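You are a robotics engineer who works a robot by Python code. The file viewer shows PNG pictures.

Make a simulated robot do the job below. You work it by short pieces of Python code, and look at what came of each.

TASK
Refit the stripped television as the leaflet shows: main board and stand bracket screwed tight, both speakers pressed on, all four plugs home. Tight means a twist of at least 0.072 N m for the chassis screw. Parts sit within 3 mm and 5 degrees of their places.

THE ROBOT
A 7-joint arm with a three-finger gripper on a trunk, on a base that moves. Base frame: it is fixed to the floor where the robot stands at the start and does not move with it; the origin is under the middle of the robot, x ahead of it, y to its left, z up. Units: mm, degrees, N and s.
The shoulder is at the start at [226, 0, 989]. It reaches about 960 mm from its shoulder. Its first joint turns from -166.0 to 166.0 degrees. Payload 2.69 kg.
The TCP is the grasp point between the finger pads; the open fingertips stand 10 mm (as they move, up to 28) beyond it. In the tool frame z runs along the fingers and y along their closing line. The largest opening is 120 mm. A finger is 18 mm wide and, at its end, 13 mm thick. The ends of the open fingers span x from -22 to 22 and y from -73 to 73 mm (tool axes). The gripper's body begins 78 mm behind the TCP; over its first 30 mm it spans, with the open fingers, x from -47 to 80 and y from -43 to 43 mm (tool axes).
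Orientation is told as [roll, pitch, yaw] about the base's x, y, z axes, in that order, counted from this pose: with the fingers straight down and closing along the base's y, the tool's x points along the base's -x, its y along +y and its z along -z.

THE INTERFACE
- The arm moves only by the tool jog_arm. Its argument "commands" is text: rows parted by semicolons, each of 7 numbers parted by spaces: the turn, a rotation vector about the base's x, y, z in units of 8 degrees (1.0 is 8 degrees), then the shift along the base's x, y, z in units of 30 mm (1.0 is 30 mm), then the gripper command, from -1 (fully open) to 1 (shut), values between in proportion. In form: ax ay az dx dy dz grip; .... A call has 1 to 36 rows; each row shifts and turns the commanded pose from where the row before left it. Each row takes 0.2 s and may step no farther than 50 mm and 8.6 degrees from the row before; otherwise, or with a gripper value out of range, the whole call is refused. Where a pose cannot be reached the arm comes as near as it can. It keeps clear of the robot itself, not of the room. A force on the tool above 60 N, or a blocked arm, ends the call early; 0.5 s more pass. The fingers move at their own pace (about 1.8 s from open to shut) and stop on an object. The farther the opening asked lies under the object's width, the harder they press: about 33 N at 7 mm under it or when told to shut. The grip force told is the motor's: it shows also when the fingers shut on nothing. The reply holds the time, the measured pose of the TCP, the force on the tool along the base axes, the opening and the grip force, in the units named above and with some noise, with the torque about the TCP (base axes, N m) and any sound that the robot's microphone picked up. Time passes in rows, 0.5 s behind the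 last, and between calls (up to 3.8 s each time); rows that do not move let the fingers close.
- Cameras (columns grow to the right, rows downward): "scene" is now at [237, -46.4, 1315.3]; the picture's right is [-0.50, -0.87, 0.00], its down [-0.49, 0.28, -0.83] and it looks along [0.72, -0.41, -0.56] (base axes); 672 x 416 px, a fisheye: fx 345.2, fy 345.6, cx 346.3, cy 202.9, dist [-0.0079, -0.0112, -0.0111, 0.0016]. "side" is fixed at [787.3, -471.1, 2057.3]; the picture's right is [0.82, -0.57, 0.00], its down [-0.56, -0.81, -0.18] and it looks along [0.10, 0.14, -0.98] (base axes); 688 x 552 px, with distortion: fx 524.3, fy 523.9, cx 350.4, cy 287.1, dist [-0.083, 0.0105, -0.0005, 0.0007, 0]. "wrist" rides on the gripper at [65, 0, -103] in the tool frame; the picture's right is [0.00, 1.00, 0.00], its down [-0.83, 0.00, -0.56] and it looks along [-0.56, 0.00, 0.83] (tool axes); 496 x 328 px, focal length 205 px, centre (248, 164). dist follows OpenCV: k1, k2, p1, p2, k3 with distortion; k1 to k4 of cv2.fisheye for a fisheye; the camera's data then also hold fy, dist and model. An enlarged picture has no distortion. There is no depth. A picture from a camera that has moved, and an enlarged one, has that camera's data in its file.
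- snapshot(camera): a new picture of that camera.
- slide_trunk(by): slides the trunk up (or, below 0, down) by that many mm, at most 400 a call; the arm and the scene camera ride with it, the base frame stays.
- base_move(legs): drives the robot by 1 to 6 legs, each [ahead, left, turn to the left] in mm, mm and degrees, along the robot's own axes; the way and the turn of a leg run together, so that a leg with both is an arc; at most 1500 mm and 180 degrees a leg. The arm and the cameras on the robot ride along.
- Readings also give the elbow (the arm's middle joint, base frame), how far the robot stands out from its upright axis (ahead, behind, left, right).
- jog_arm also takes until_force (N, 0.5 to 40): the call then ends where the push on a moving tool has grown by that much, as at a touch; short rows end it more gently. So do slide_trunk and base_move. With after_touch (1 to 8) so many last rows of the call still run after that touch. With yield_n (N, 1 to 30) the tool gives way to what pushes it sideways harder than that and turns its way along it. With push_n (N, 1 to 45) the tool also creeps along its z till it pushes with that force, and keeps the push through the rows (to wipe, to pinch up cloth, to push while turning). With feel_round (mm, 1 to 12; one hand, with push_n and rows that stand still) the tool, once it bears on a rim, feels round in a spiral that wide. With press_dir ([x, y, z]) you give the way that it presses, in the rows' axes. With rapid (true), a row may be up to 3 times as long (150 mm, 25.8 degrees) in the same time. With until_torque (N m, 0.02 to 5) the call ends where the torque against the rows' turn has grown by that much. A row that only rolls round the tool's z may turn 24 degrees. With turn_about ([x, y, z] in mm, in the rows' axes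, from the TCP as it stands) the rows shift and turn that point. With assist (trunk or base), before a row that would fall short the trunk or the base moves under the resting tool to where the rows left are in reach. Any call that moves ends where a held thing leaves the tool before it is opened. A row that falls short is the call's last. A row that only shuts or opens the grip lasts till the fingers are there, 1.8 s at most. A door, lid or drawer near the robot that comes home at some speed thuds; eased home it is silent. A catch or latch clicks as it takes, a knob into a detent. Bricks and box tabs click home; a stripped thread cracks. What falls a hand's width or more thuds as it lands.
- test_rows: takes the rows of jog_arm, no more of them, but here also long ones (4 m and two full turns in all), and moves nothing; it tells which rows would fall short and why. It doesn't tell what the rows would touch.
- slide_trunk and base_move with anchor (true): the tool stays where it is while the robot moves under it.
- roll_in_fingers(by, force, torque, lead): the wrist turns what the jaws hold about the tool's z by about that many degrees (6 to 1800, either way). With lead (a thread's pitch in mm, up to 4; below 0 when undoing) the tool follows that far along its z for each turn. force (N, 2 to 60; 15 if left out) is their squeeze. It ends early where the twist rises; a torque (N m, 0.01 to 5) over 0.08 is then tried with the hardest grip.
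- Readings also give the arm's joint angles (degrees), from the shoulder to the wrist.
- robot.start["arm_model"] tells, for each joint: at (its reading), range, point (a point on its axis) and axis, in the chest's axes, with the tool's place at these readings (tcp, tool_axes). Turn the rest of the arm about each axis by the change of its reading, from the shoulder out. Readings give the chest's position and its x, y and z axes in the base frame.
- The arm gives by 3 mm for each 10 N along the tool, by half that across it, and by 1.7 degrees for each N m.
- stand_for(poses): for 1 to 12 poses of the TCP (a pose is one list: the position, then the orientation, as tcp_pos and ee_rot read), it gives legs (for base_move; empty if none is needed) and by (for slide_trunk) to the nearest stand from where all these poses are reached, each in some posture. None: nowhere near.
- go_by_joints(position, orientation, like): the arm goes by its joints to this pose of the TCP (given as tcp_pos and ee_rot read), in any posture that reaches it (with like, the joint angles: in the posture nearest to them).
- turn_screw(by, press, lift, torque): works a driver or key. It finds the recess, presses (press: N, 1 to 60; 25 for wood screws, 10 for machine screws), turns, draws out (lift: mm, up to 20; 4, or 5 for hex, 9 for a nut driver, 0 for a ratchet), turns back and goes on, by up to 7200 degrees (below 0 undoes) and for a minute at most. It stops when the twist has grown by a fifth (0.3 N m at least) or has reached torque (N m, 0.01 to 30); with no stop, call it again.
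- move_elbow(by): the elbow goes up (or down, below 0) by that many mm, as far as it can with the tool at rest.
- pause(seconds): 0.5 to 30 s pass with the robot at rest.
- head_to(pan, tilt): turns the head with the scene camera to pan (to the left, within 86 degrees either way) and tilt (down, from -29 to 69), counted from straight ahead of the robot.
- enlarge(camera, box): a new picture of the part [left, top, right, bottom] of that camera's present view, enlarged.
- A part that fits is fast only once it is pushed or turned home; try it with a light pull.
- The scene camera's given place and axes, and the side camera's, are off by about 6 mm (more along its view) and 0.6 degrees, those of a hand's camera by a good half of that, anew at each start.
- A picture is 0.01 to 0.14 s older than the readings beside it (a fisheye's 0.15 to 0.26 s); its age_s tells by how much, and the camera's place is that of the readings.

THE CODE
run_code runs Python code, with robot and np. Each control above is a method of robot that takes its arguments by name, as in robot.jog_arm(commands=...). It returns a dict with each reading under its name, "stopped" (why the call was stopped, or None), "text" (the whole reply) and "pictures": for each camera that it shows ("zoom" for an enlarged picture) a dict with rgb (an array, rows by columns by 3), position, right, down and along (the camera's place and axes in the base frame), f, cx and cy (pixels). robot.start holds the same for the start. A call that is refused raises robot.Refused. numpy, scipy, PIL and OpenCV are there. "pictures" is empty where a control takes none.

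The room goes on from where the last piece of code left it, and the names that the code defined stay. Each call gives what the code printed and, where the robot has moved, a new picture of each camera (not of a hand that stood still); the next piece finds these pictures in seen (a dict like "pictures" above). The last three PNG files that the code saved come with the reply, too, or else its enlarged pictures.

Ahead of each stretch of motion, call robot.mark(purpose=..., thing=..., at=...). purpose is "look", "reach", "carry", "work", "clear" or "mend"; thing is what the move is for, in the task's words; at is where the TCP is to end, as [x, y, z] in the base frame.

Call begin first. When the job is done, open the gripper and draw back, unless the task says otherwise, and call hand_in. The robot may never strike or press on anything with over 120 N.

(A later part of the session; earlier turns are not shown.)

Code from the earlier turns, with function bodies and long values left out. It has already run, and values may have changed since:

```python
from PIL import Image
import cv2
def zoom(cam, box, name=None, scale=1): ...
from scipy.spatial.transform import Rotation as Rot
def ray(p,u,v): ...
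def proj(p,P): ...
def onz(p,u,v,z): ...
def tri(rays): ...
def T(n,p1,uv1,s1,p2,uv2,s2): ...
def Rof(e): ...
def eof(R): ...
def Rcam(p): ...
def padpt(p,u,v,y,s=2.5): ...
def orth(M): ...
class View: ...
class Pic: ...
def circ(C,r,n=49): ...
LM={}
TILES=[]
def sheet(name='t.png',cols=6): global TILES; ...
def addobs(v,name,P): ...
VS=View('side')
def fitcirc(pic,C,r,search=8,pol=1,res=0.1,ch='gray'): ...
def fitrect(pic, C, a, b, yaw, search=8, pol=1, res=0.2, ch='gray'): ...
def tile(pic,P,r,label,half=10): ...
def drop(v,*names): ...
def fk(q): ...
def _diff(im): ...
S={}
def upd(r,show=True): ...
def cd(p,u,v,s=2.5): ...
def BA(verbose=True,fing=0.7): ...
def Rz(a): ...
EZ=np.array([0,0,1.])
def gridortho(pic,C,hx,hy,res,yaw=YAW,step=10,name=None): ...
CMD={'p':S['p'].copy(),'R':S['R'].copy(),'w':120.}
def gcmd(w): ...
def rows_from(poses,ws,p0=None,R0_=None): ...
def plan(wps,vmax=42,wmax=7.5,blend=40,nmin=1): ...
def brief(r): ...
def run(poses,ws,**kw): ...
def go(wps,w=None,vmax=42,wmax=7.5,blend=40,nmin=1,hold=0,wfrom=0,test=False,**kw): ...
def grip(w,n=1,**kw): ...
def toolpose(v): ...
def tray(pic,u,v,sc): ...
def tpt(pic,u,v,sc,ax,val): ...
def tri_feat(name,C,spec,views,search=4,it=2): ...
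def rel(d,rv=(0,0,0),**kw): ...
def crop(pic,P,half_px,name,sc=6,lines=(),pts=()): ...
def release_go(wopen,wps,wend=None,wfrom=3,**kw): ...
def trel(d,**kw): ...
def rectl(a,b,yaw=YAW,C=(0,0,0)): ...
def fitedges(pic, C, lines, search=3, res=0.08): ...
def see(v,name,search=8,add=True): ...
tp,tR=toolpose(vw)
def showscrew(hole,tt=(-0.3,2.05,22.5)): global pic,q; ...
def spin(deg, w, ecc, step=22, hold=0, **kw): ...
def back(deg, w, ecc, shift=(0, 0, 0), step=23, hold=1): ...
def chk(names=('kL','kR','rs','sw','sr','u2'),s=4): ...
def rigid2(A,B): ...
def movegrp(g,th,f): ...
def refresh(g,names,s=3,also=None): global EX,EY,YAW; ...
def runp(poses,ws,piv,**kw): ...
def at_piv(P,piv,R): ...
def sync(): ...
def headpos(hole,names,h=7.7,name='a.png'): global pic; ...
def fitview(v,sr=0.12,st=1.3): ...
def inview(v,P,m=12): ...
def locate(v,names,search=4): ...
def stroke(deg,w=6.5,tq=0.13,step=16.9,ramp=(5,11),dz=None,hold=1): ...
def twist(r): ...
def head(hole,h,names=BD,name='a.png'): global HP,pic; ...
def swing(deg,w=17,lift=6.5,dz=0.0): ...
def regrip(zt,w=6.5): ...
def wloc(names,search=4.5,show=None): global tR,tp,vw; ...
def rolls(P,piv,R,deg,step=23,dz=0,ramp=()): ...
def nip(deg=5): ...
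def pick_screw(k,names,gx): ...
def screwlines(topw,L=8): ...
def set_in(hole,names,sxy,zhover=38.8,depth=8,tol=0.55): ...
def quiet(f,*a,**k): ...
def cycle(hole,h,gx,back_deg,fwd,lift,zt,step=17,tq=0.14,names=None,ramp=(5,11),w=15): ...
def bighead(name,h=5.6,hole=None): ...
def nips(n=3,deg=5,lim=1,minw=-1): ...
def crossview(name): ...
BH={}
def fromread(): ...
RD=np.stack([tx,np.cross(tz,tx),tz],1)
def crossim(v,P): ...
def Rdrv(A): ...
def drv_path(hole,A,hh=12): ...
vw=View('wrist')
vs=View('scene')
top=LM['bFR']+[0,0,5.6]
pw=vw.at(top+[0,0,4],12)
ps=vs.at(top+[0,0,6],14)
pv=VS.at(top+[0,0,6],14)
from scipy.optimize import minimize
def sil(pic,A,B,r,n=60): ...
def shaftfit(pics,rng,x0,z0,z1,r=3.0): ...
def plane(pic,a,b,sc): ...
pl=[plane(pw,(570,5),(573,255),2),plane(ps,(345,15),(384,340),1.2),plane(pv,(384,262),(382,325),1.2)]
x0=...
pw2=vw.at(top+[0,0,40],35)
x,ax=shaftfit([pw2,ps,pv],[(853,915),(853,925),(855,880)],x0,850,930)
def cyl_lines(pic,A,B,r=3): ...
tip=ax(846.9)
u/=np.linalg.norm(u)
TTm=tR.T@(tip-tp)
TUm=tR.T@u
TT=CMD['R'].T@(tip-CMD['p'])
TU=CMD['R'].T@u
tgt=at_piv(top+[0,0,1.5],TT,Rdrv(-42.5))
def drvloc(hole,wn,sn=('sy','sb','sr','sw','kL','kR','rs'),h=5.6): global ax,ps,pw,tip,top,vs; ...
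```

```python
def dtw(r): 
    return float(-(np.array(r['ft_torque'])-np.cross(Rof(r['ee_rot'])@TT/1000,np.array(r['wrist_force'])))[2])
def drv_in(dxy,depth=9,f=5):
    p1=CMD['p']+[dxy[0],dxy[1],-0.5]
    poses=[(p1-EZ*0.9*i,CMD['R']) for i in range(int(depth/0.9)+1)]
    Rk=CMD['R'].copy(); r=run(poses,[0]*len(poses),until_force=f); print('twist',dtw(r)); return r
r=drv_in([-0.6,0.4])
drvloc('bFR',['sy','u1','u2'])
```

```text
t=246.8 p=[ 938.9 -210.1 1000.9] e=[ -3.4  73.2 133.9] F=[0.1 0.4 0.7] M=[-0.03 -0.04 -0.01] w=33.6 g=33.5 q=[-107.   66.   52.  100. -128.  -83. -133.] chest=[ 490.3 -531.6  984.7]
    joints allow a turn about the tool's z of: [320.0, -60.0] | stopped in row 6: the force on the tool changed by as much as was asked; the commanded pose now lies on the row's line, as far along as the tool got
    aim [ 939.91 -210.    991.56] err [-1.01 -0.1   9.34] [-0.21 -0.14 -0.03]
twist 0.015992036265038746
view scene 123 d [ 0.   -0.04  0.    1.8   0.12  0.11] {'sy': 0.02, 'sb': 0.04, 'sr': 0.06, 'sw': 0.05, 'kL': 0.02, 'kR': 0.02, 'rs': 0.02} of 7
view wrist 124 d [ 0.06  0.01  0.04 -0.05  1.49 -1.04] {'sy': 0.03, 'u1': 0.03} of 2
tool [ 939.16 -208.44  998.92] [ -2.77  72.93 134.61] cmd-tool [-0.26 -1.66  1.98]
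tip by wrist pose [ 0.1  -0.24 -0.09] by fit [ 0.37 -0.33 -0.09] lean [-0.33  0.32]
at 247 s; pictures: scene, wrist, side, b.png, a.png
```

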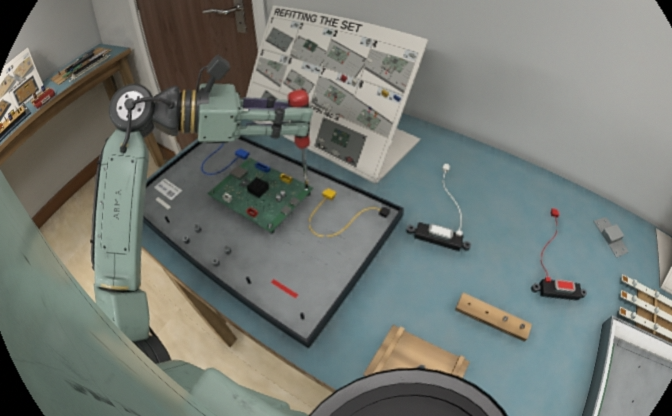

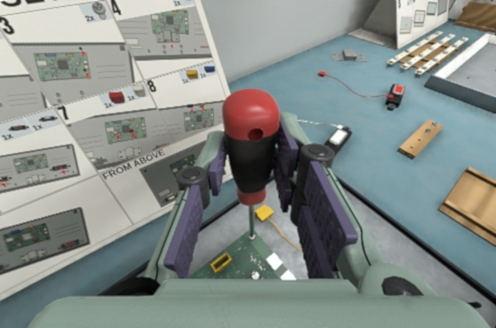

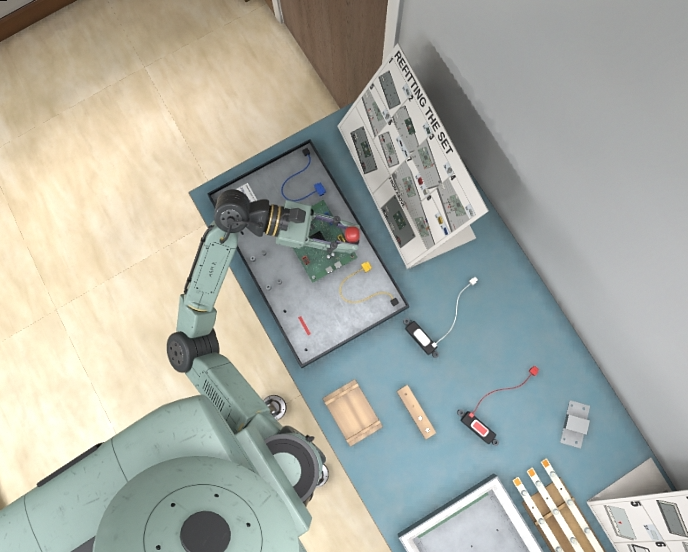

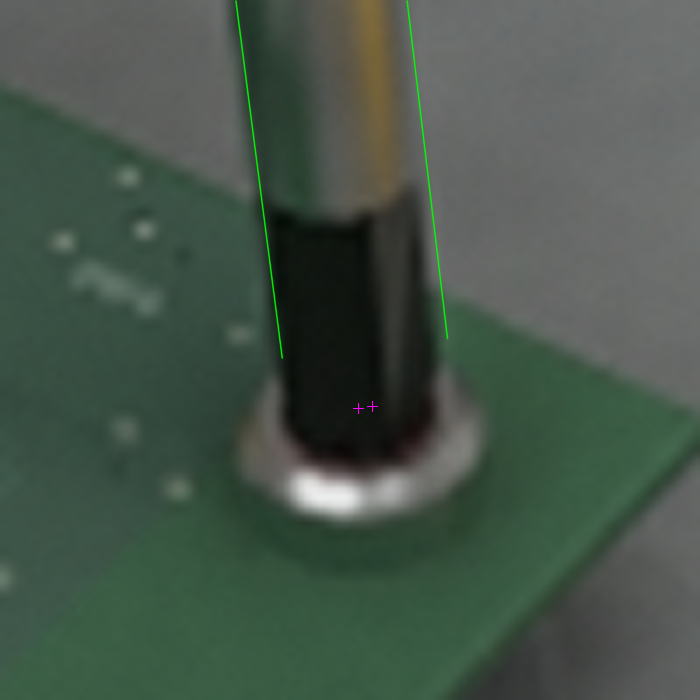

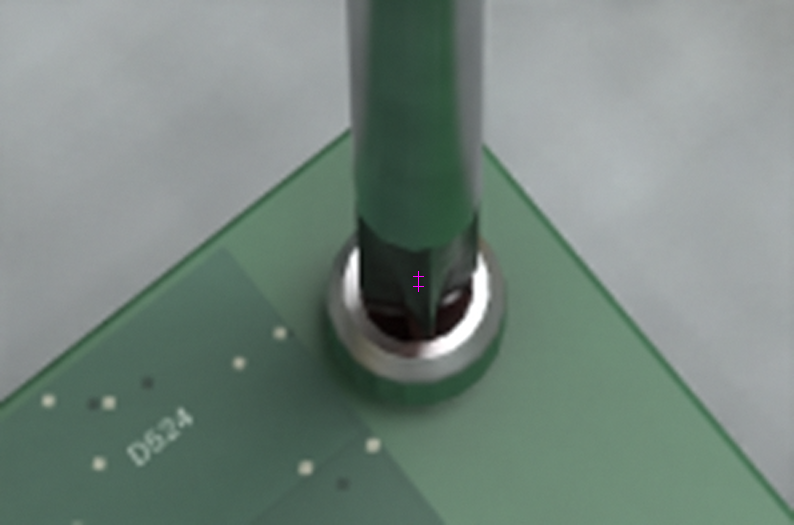

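```python
def drv_turn(deg,step=1.5,push=8,hold=0,pre=0,**kw):
    P0=CMD['p']+CMD['R']@TT; n=int(np.ceil(abs(deg)/step))
    poses=[(CMD['p'],CMD['R'])]*pre+[at_piv(P0,TT,Rz(-deg*(i+1)/n)@CMD['R']) for i in range(n)]; poses+=[poses[-1]]*hold
    if push: kw.update(push_n=push,press_dir=[0,0,-1])
    r=runp(poses,[0]*len(poses),TT,**kw)
    if push: fromread()
    z=S['R'][:,2]; print('   A',round(np.degrees(np.arctan2(z[1],z[0])),1),'twist',round(dtw(r),3)); return r
z=S['R'][:,2]; print('   A',round(np.degrees(np.arctan2(z[1],z[0])),1))
r=drv_turn(9,1.5,pre=2)
vw=View('wrist'); vw.at(top+[0,0,2],10).save('a.png',1.6)
```

```text
A -42.5
t=248.7 p=[ 940.7 -208.5 1001.1] e=[ -4.2  73.  124.7] F=[-0.5 -0.2  5.4] M=[-0.06 -0.09  0.2 ] w=33.6 g=32.4 q=[-103.   67.   51.   93. -133.  -90. -127.] chest=[ 490.2 -531.7  984.7]
    joints allow a turn about the tool's z of: [310.0, -70.0]
   A -50.9 twist -0.208
at 249 s; pictures: scene, wrist, side, a.png
```

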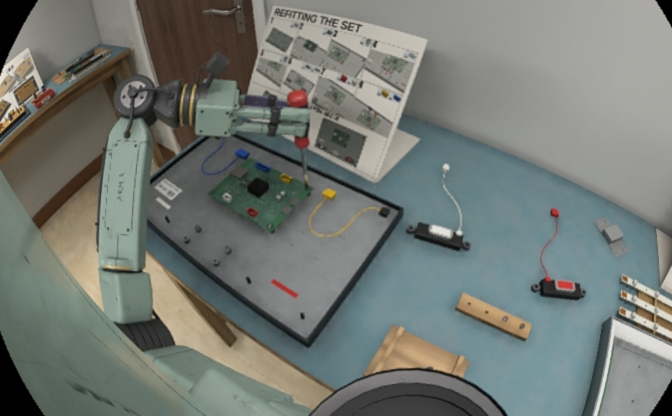

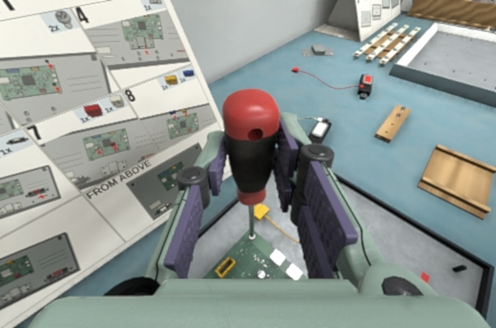

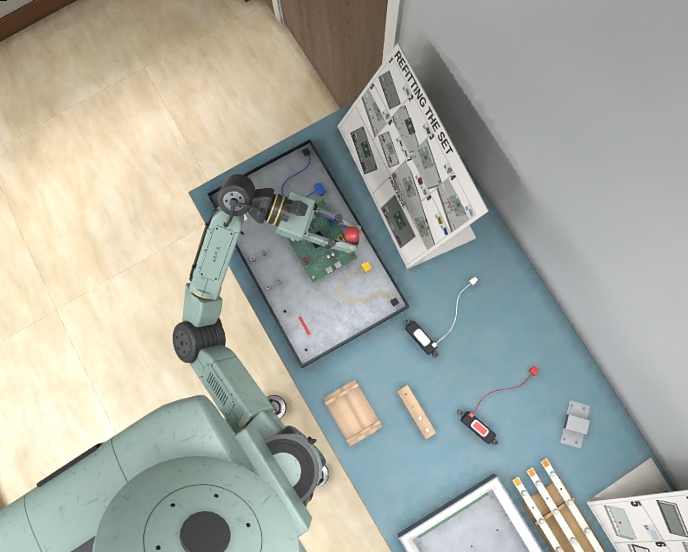

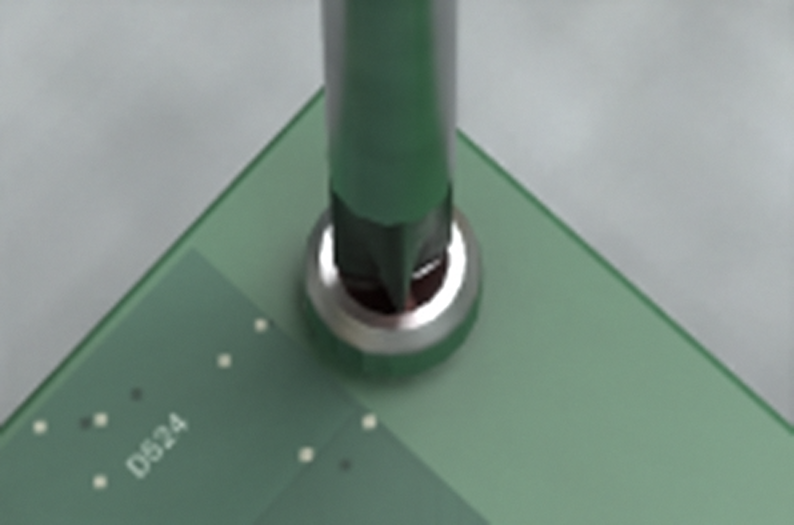

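```python
def dtw(r): return float((np.array(r['ft_torque'])-np.cross(Rof(r['ee_rot'])@TT/1000,np.array(r['wrist_force'])))[2])
TTm=TTm+TUm*1.6; TT=TT+TU*1.6
def drv_out(un=3.5):
    P0=CMD['p']+CMD['R']@TT
    return [at_piv(P0+EZ*0.3,TT,Rz(un*0.6)@CMD['R']),at_piv(P0+EZ*1.0,TT,Rz(un)@CMD['R'])]
def chain(first,wps,w=0,hold=1,**pk):
    sv=dict(CMD); CMD['p'],CMD['R']=first[-1]; poses=first+plan(wps,**pk); CMD.update(sv)
    return poses+[poses[-1]]*hold
f=drv_out(); tgt=at_piv(LM['bNR']+[0,0,5.6+4],TT,Rdrv(-11))
poses=chain(f,[(f[-1][0]+EZ*22,None),(tgt[0]+EZ*16,tgt[1]),tgt],vmax=30,wmax=7.5,blend=10)
robot.mark(purpose='carry',thing='screwdriver to the near main board screw',at=[float(x) for x in tgt[0]])
r=runp(poses,[0]*len(poses),TT)
drvloc('bNR',['sr','u1','u2','sy'])
Image.fromarray(np.hstack([crossim(VS,LM['bFR']+[0,0,5.6]),crossim(vs,LM['bFR']+[0,0,5.6])])).save('c.png')
```

```text
t=251.8 p=[ 830.5 -209.2 1003.3] e=[ -2.8  73.3 165.4] F=[ 0.2 -0.1  6. ] M=[-0.06 -0.08  0.  ] w=33.6 g=33.1 q=[-117.   45.   32.  128. -104.  -88. -162.] chest=[ 490.4 -532.   986.5]
    joints allow a turn about the tool's z of: [330.0, -10.0]
view scene 126 d [-0.01 -0.04 -0.    1.95  0.31 -0.66] {'sy': 0.03, 'sr': 0.06, 'sw': 0.07, 'kL': 0.02, 'kR': 0.01, 'rs': 0.01} of 7
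view wrist 127 d [ 0.02  0.03  0.01 -0.66  0.53 -0.2 ] {'sr': 0.01} of 4
tool [ 829.64 -207.   1001.86] [ -1.96  73.23 166.41] cmd-tool [ 1.5  -2.76  3.31]
tip by wrist pose [1.54 0.6  1.35] by fit [1.5  0.54 1.35] lean [0.24 0.38]
at 252 s; pictures: scene, wrist, side, b.png, a.png, c.png
```

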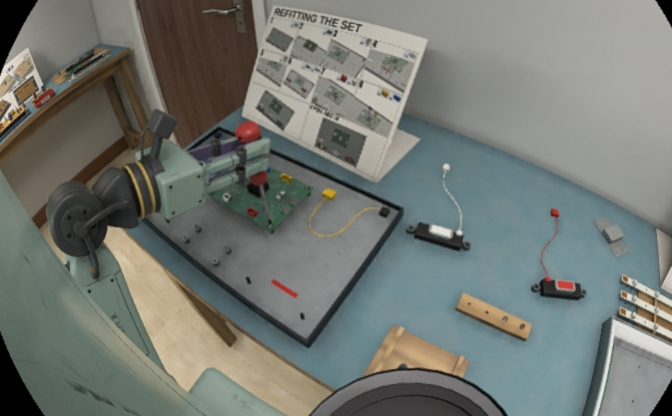

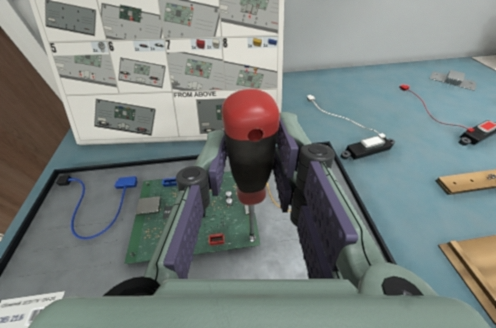

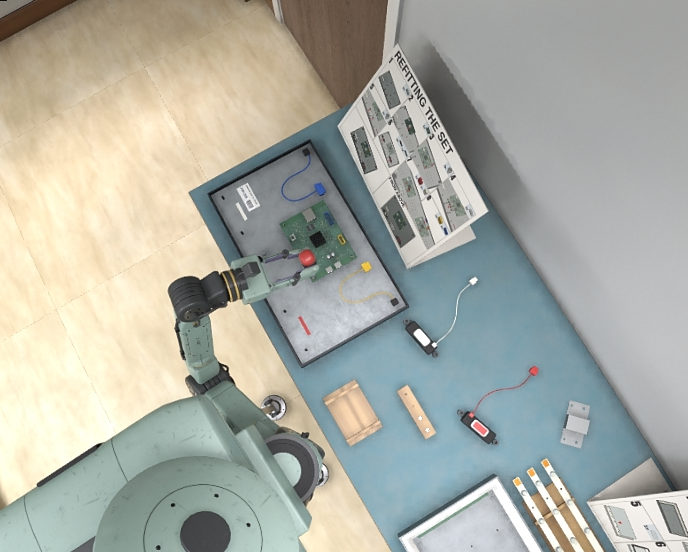

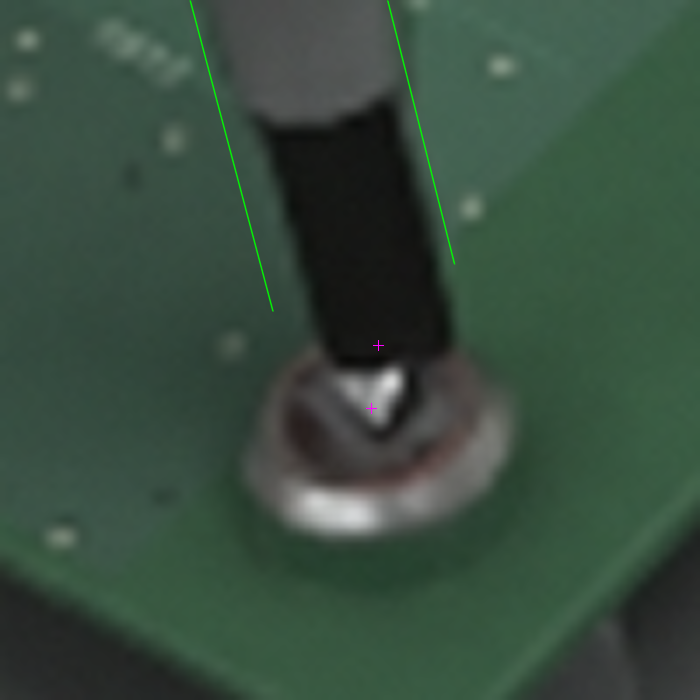

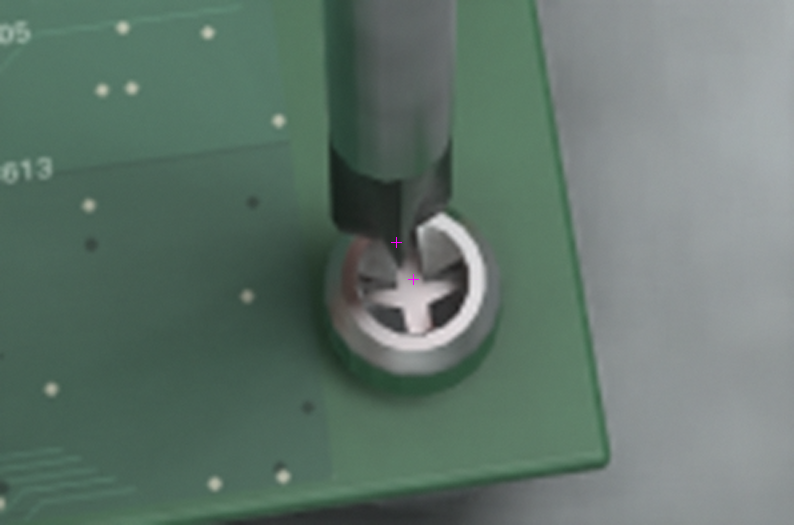

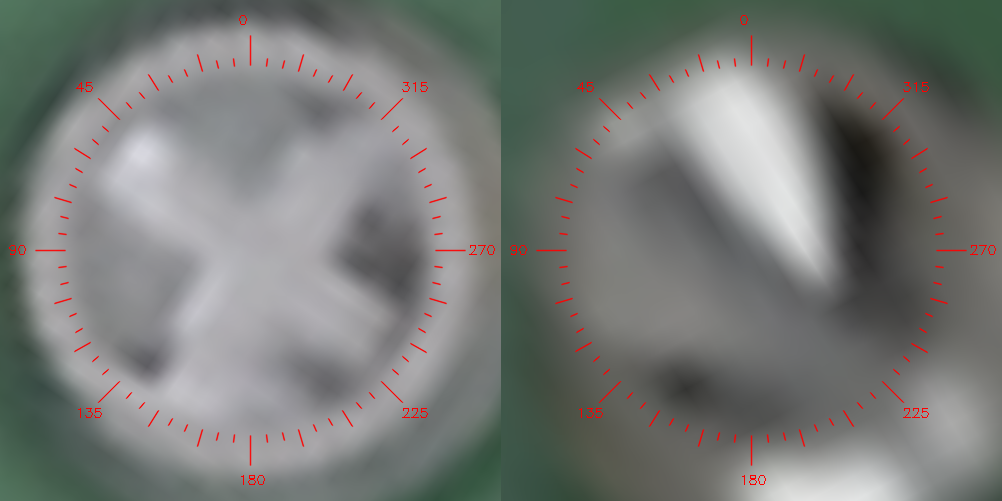

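```python
rr=robot.snapshot(camera='wrist'); print(rr['text'])
drvloc('bNR',['sr','u1','u2','sy'])
```

```text
taken
view scene 128 d [-0.01 -0.04 -0.    1.95  0.31 -0.64] {'sy': 0.03, 'sr': 0.06, 'sw': 0.07, 'kL': 0.02, 'kR': 0.01, 'rs': 0.01} of 7
view wrist 129 d [ 0.02  0.03  0.01 -0.66  0.53 -0.2 ] {'sr': 0.01} of 4
tool [ 829.64 -207.   1001.86] [ -1.96  73.23 166.41] cmd-tool [ 1.5  -2.76  3.31]
tip by wrist pose [1.54 0.6  1.35] by fit [1.53 0.56 1.35] lean [0.21 0.37]
at 252 s; pictures: b.png, a.png
```

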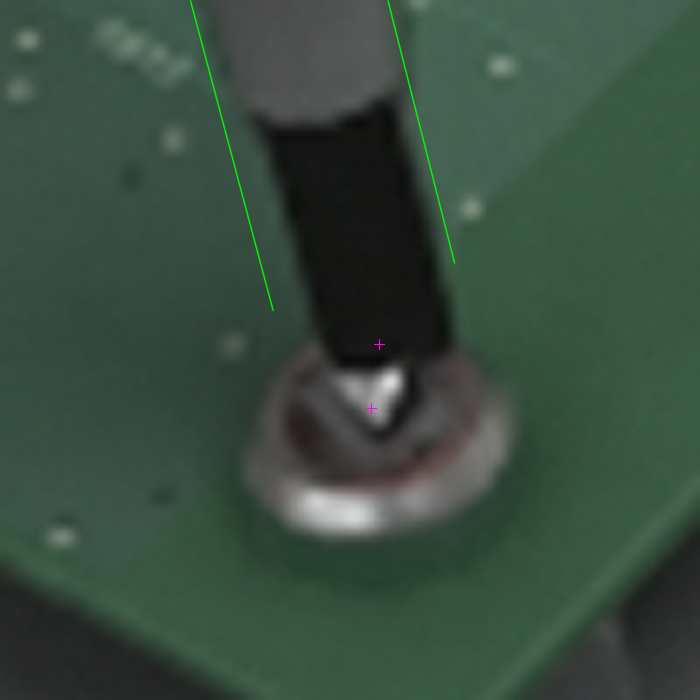

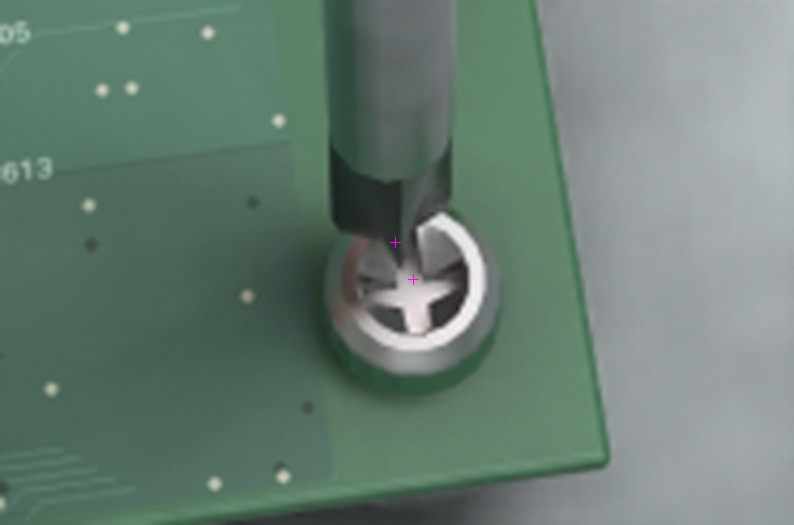

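```python
robot.mark(purpose='work',thing='near main board screw, tighten with the screwdriver',at=[float(x) for x in CMD['p']+[-2,-0.6,-4]])
p0=CMD['p'].copy(); R=CMD['R']
poses=[(p0+[-0.3,0,2],R),(p0+[-2,-0.6,2.3],R),(p0+[-2,-0.6,2.3],R)]
r=run(poses,[0]*3)
drvloc('bNR',['sr','u1','u2','sy'])
```

```text
t=252.5 p=[ 829.  -210.  1003.9] e=[ -2.7  73.  165.7] F=[ 0.1  0.2 -0.8] M=[ 0.04  0.04 -0.01] w=33.6 g=32.8 q=[-117.   45.   32.  128. -104.  -88. -162.] chest=[ 490.6 -531.8  986.1]
    joints allow a turn about the tool's z of: [330.0, -10.0]
    aim [ 829.14 -210.37 1007.47] err [-0.14  0.37 -3.57] [-0.25  0.01 -0.4 ]
view scene 130 d [ 0.01 -0.05 -0.01  1.72  0.05 -0.05] {'sy': 0.02, 'sr': 0.1, 'sw': 0.07, 'kL': 0.02, 'kR': 0.02, 'rs': 0.02} of 7
view wrist 131 d [ 0.1   0.08 -0.05 -1.45  2.03 -0.35] {'sr': 0.06, 'u2': 0.06} of 4
tool [ 828.68 -208.15 1001.72] [ -1.91  72.88 166.41] cmd-tool [ 0.47 -2.21  5.74]
tip by wrist pose [-0.46 -0.35  1.09] by fit [ 0.22 -0.52  1.09] lean [0.45 0.3 ]
at 253 s; pictures: scene, wrist, side, b.png, a.png
```

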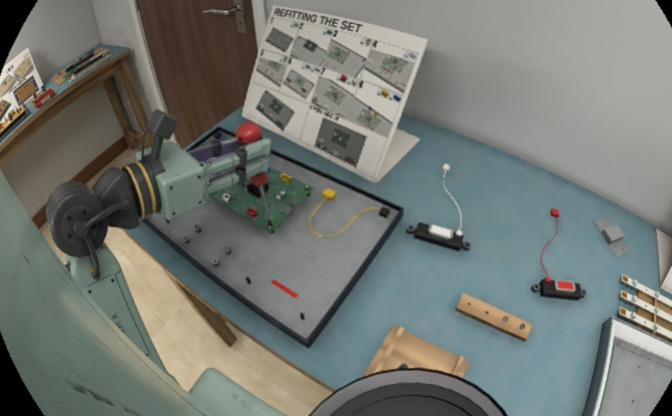

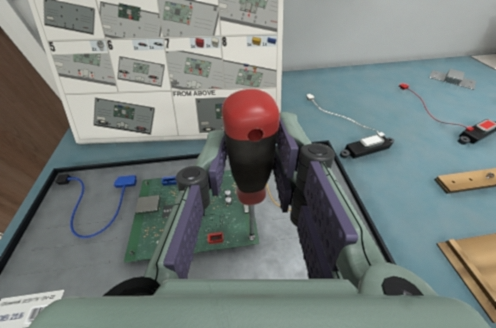

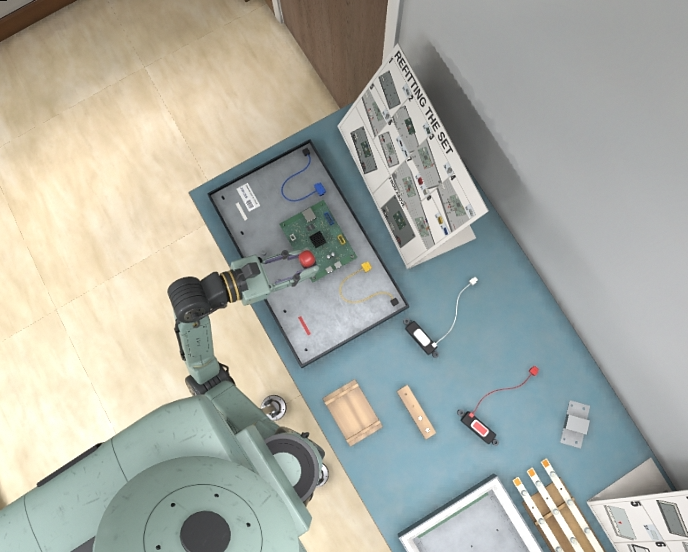

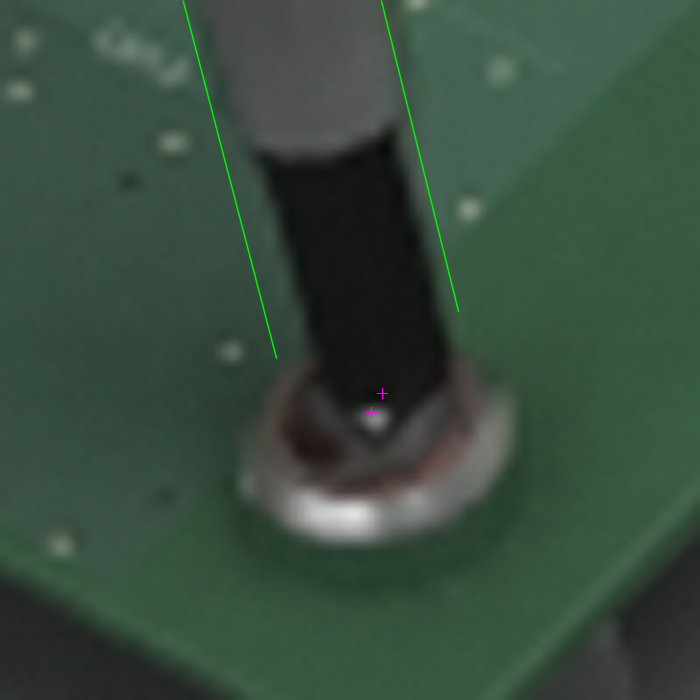

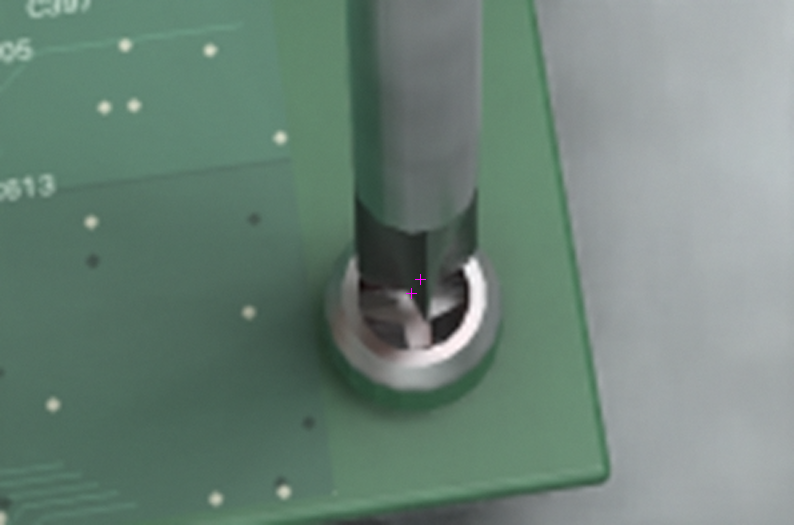

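```python
z0=S['p'][2]
r=drv_in([0,0.3],depth=7)
print('sank',z0-S['p'][2])
if z0-S['p'][2]>1.8:
    r=drv_turn(7.5,1.5,pre=2)
drvloc('bNR',['sr','u1','u2','sy'])
```

```text
t=254.7 p=[ 829.3 -210.1 1000.5] e=[ -3.3  73.  165. ] F=[-0.1  0.4 -0.7] M=[ 0.09 -0.01 -0.01] w=33.6 g=32.7 q=[-117.   44.   32.  128. -104.  -89. -162.] chest=[ 490.6 -531.8  986.2]
    joints allow a turn about the tool's z of: [330.0, -10.0] | stopped in row 8: the force on the tool changed by as much as was asked; the commanded pose now lies on the row's line, as far along as the tool got
    aim [ 829.14 -210.07 1000.67] err [ 0.16 -0.03 -0.17] [-0.08 -0.03 -0.53]
twist -0.01592161553151708
sank 3.3999999999999773
t=256.6 p=[ 831.3 -208.3 1001.3] e=[ -3.8  73.  157.6] F=[-0.5  0.3  5. ] M=[0.1  0.07 0.2 ] w=33.6 g=33.0 q=[-115.   46.   32.  123. -109.  -91. -157.] chest=[ 490.4 -532.   986.2]
    joints allow a turn about the tool's z of: [330.0, -10.0]
   A -18.4 twist 0.198
view scene 132 d [ 0.02 -0.04  0.01  1.89  0.07 -0.08] {'sy': 0.03, 'sb': 0.09, 'sr': 0.12, 'sw': 0.03, 'kL': 0.02, 'kR': 0.02, 'rs': 0.01} of 7
view wrist 133 d [ 0.02  0.08 -0.07 -1.98  0.37  0.11] {'sr': 0.05, 'u2': 0.06} of 4
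tool [ 829.07 -206.55  998.58] [ -2.86  72.86 158.35] cmd-tool [ 2.23 -1.75  2.72]
tip by wrist pose [-0.55 -0.1  -2.06] by fit [-0.65  0.1  -2.06] lean [ 0.39 -0.03]
at 257 s; pictures: scene, wrist, side, b.png, a.png
```

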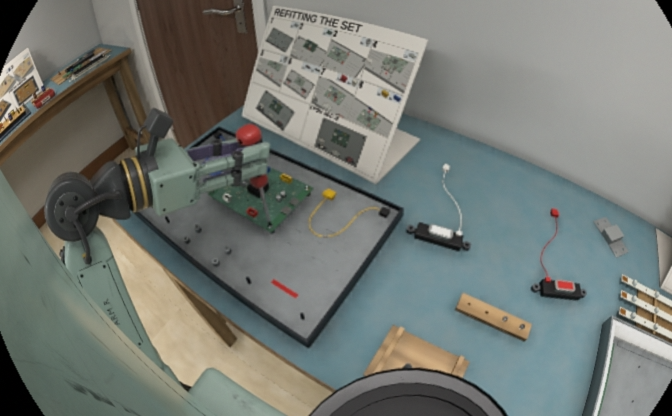

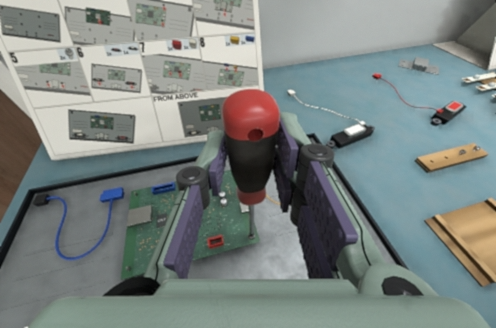

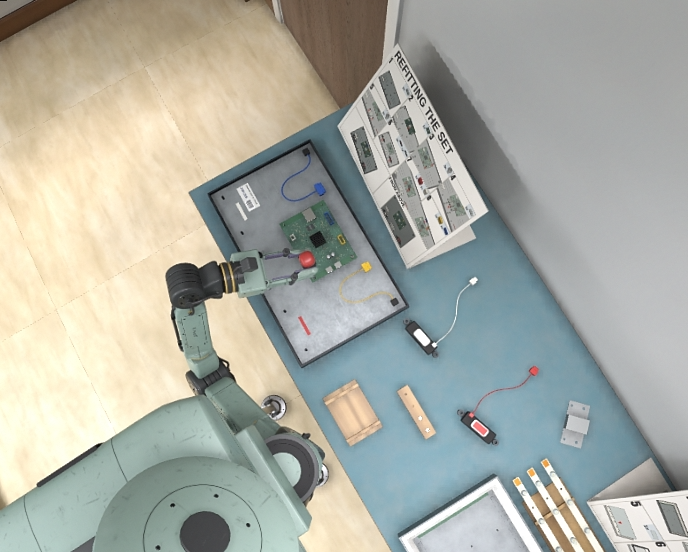

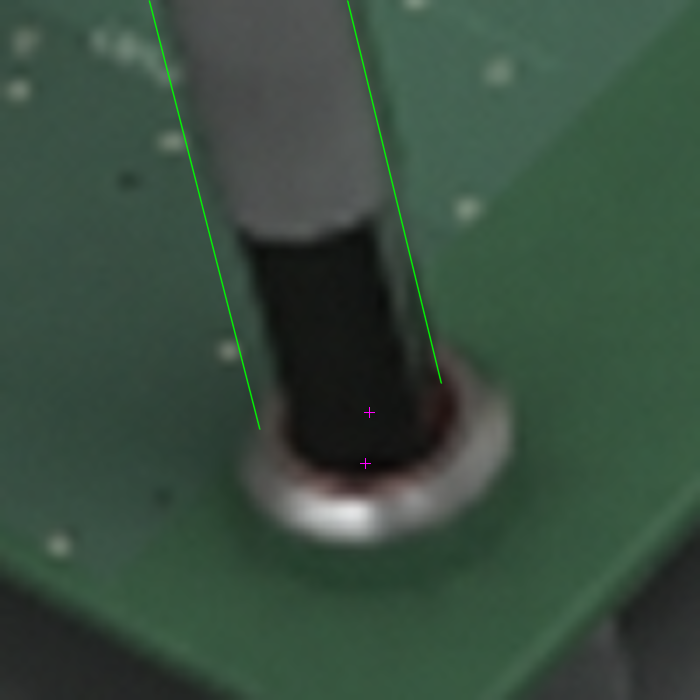

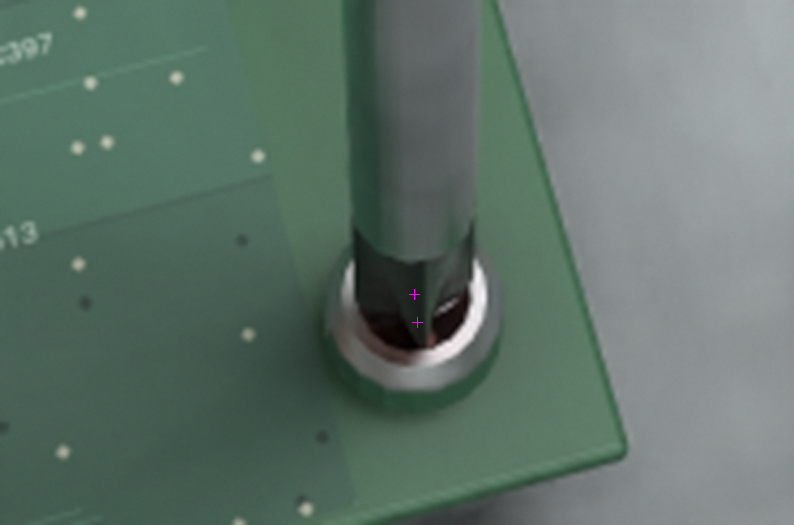

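```python
def drv_home_path(mid=(1000,-480,1020.)):
    f=drv_out(); Rm=Rot.from_rotvec(Rot.from_matrix(RD@f[-1][1].T).as_rotvec()*0.55).as_matrix()@f[-1][1]
    ph=np.array([1216.56,-615.77,831.14])
    return chain(f,[(f[-1][0]+EZ*45,None),(np.array(mid),Rm),(ph+[-10,0,70],RD),(ph+[0,0,12],RD)],hold=0,vmax=42,wmax=7.5,blend=45)
poses=drv_home_path()
for p,R in poses: print(p.round(0),(p+R@TT).round(0),(p-R[:,2]*235).round(0))
print(robot.test_rows(commands=rows_from(poses,[0]*len(poses)))['text'])
```

```text
[ 831. -209. 1002.] [ 847. -213.  832.] [ 615. -146. 1070.]
[ 831. -209. 1002.] [ 847. -213.  833.] [ 614. -151. 1071.]
[ 831. -209. 1017.] [ 847. -213.  848.] [ 614. -151. 1086.]
[ 837. -219. 1041.] [ 853. -223.  871.] [ 620. -161. 1110.]
[ 851. -241. 1044.] [ 858. -230.  874.] [ 643. -173. 1129.]
[ 870. -271. 1041.] [ 870. -245.  873.] [ 672. -196. 1143.]
[ 889. -302. 1038.] [ 883. -261.  873.] [ 702. -222. 1157.]
[ 908. -332. 1035.] [ 897. -276.  874.] [ 734. -249. 1170.]
[ 927. -363. 1032.] [ 913. -292.  878.] [ 767. -280. 1183.]
[ 946. -393. 1029.] [ 931. -308.  882.] [ 800. -313. 1195.]
[ 965. -424. 1026.] [ 950. -324.  888.] [ 834. -348. 1205.]
[ 984. -454. 1022.] [ 971. -341.  895.] [ 868. -385. 1215.]
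[1006. -480. 1015.] [ 996. -356.  898.] [ 905. -420. 1218.]
[1033. -502. 1001.] [1027. -367.  897.] [ 946. -454. 1214.]
[1061. -520.  985.] [1061. -377.  893.] [ 989. -485. 1206.]
[1090. -539.  968.] [1096. -388.  890.] [1031. -519. 1195.]
[1118. -558.  952.] [1133. -401.  887.] [1072. -554. 1182.]
[1147. -576.  936.] [1171. -416.  883.] [1111. -590. 1168.]
[1175. -595.  919.] [1209. -433.  880.] [1150. -627. 1151.]
[1198. -609.  901.] [1243. -447.  874.] [1181. -660. 1130.]
[1211. -616.  875.] [1257. -454.  849.] [1195. -669. 1103.]
[1215. -616.  854.] [1261. -454.  828.] [1199. -669. 1082.]
[1217. -616.  843.] [1263. -454.  817.] [1200. -669. 1071.]
every row is in reach
at 257 s; pictures: scene, wrist, side
```

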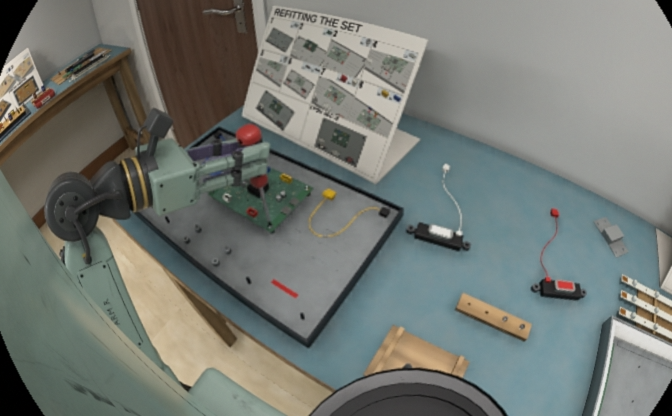

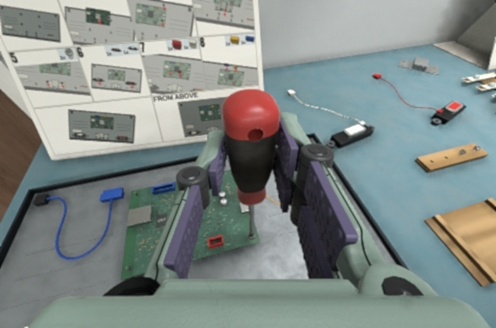

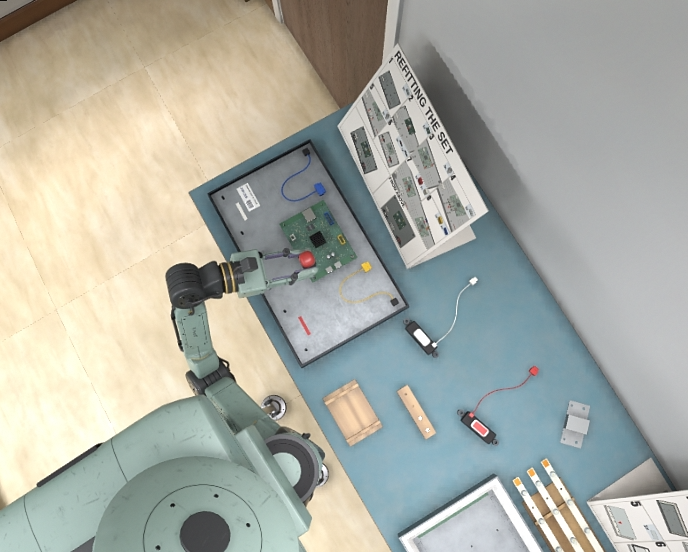

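```python
KEEP={}
for k,P,h in[('wsp',[990,-470,810],75),('rsp',[985,-740,810],75),('brk',[1165,-850,805],65),('wpl',[1180,-425,802],30),('rpl',[1170,-685,802],30)]:
    KEEP[k]=(vs.at(P,h),VS.at(P,h))
def pair(k,name,sc=1):
    a,b=KEEP[k]; A=a.rgb; B=b.rgb; H=max(A.shape[0],B.shape[0]); im=np.zeros((H,A.shape[1]+B.shape[1],3),np.uint8); im[:A.shape[0],:A.shape[1]]=A; im[:B.shape[0],A.shape[1]:]=B
    Image.fromarray(cv2.resize(im,None,fx=sc,fy=sc,interpolation=cv2.INTER_CUBIC)).save(name); print(A.shape,B.shape)
pair('wsp','a.png');pair('rsp','b.png');pair('brk','c.png')
```

```text
(672, 672, 3) (548, 688, 3)
(672, 672, 3) (548, 688, 3)
(672, 672, 3) (548, 688, 3)
at 257 s; pictures: a.png, b.png, c.png
```

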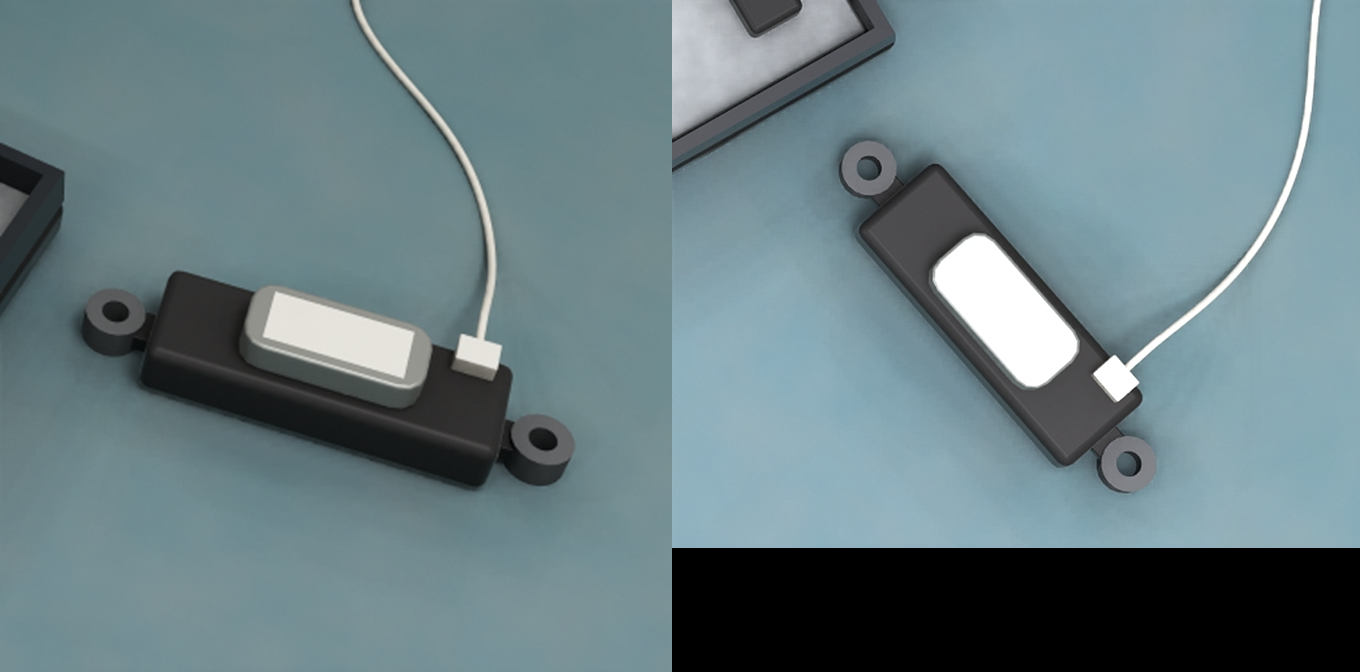

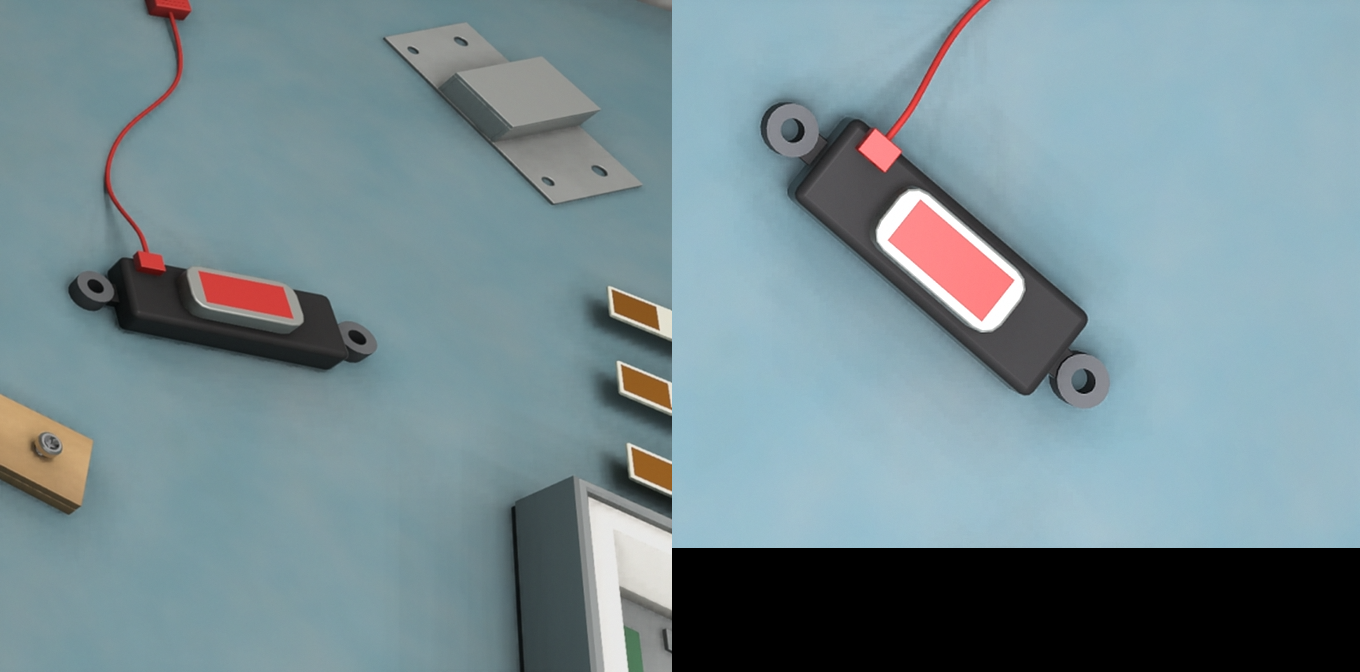

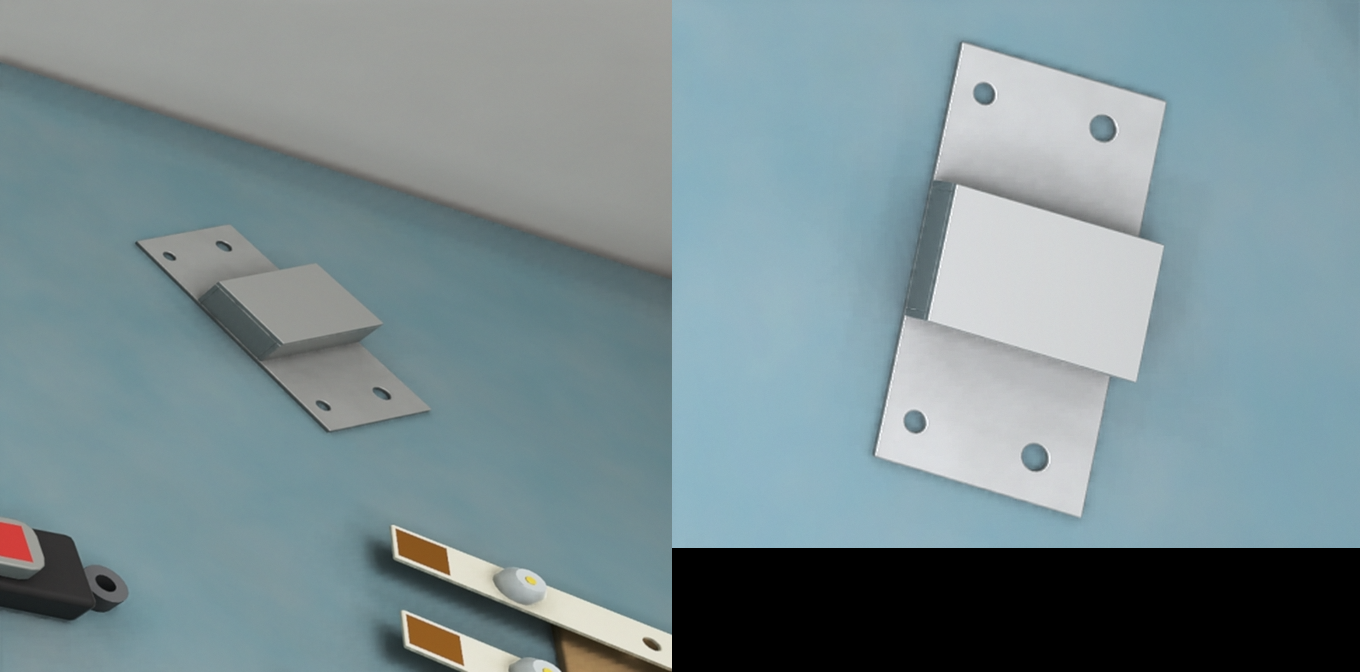

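```python
def t2(k,a,b,lab=''):
    A,B=KEEP[k]; P,e=tri([A.ray(*a),B.ray(b[0]-672,b[1])]); print(k,lab,P,np.round(e,2)); return P
t2('wsp',(115,311),(869,166),'ringL'); t2('wsp',(543,439),(1129,463),'ringR')
t2('wsp',(459,333),(1115,355),'block'); t2('wsp',(497,367),(1117,400),'block')
t2('rsp',(94,287),(793,129),'ringL'); t2('rsp',(357,338),(1083,380),'ringR')
t2('rsp',(199,272),(921,200),'label'); t2('rsp',(293,319),(982,321),'label')
for a,b,l in[((169,256),(984,94),'k1'),((323,405),(915,422),'k2'),((224,246),(1103,128),'k3'),((382,393),(1035,457),'k4'),((218,283),(955,185),'hump'),((317,264),(1164,245),'hump'),((383,324),(1136,381),'hump'),((281,344),(928,320),'hump'),((137,241),(963,42),'corner'),((430,409),(1081,517),'corner')]: t2('brk',a,b,l)
print(BH)
pair('wpl','a.png');pair('rpl','b.png')
KEEP['postsR']=(vs.at([735,-295,820],75),VS.at([735,-295,820],75));KEEP['postsL']=(vs.at([760,35,820],75),VS.at([760,35,820],75))
pair('postsR','c.png')
```

```text
wsp ringL [ 974.19 -422.12  806.63] [0.01 0.01]
wsp ringR [ 986.   -527.62  806.63] [0.08 0.08]
wsp block [ 997.83 -501.12  818.58] [0.42 0.42]
wsp block [ 991.08 -511.6   819.56] [0.02 0.02]
rsp ringL [ 956.07 -672.54  804.97] [0.11 0.11]
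rsp ringR [ 983.15 -774.89  806.  ] [0.01 0.01]
rsp label [ 972.19 -705.95  822.01] [0.04 0.04]
rsp label [ 966.75 -742.05  822.12] [0.18 0.18]
brk k1 [1187.23 -812.22  799.25] [0.24 0.24]
brk k2 [1124.11 -864.53  799.38] [0.29 0.29]
brk k3 [1206.54 -835.41  799.17] [0.08 0.08]
brk k4 [1143.31 -887.67  799.35] [0.14 0.14]
brk hump [1163.56 -821.86  812.39] [0.18 0.18]
brk hump [1196.76 -861.82  812.88] [0.1 0.1]
brk hump [1171.05 -883.11  812.6 ] [0.06 0.06]
brk hump [1138.36 -843.37  811.88] [0.38 0.38]
brk corner [1190.79 -799.5   799.08] [0.13 0.13]
brk corner [1144.07 -905.2   798.62] [0.31 0.31]
{'k1': array([1187.36, -812.53,  798.7 ]), 'k2': array([1124.15, -864.78,  798.87]), 'k3': array([1206.48, -835.57,  798.89]), 'k4': array([1143.33, -887.93,  798.79])}
(672, 672, 3) (548, 688, 3)
(672, 672, 3) (548, 688, 3)
(672, 672, 3) (548, 688, 3)
at 257 s; pictures: a.png, b.png, c.png
```

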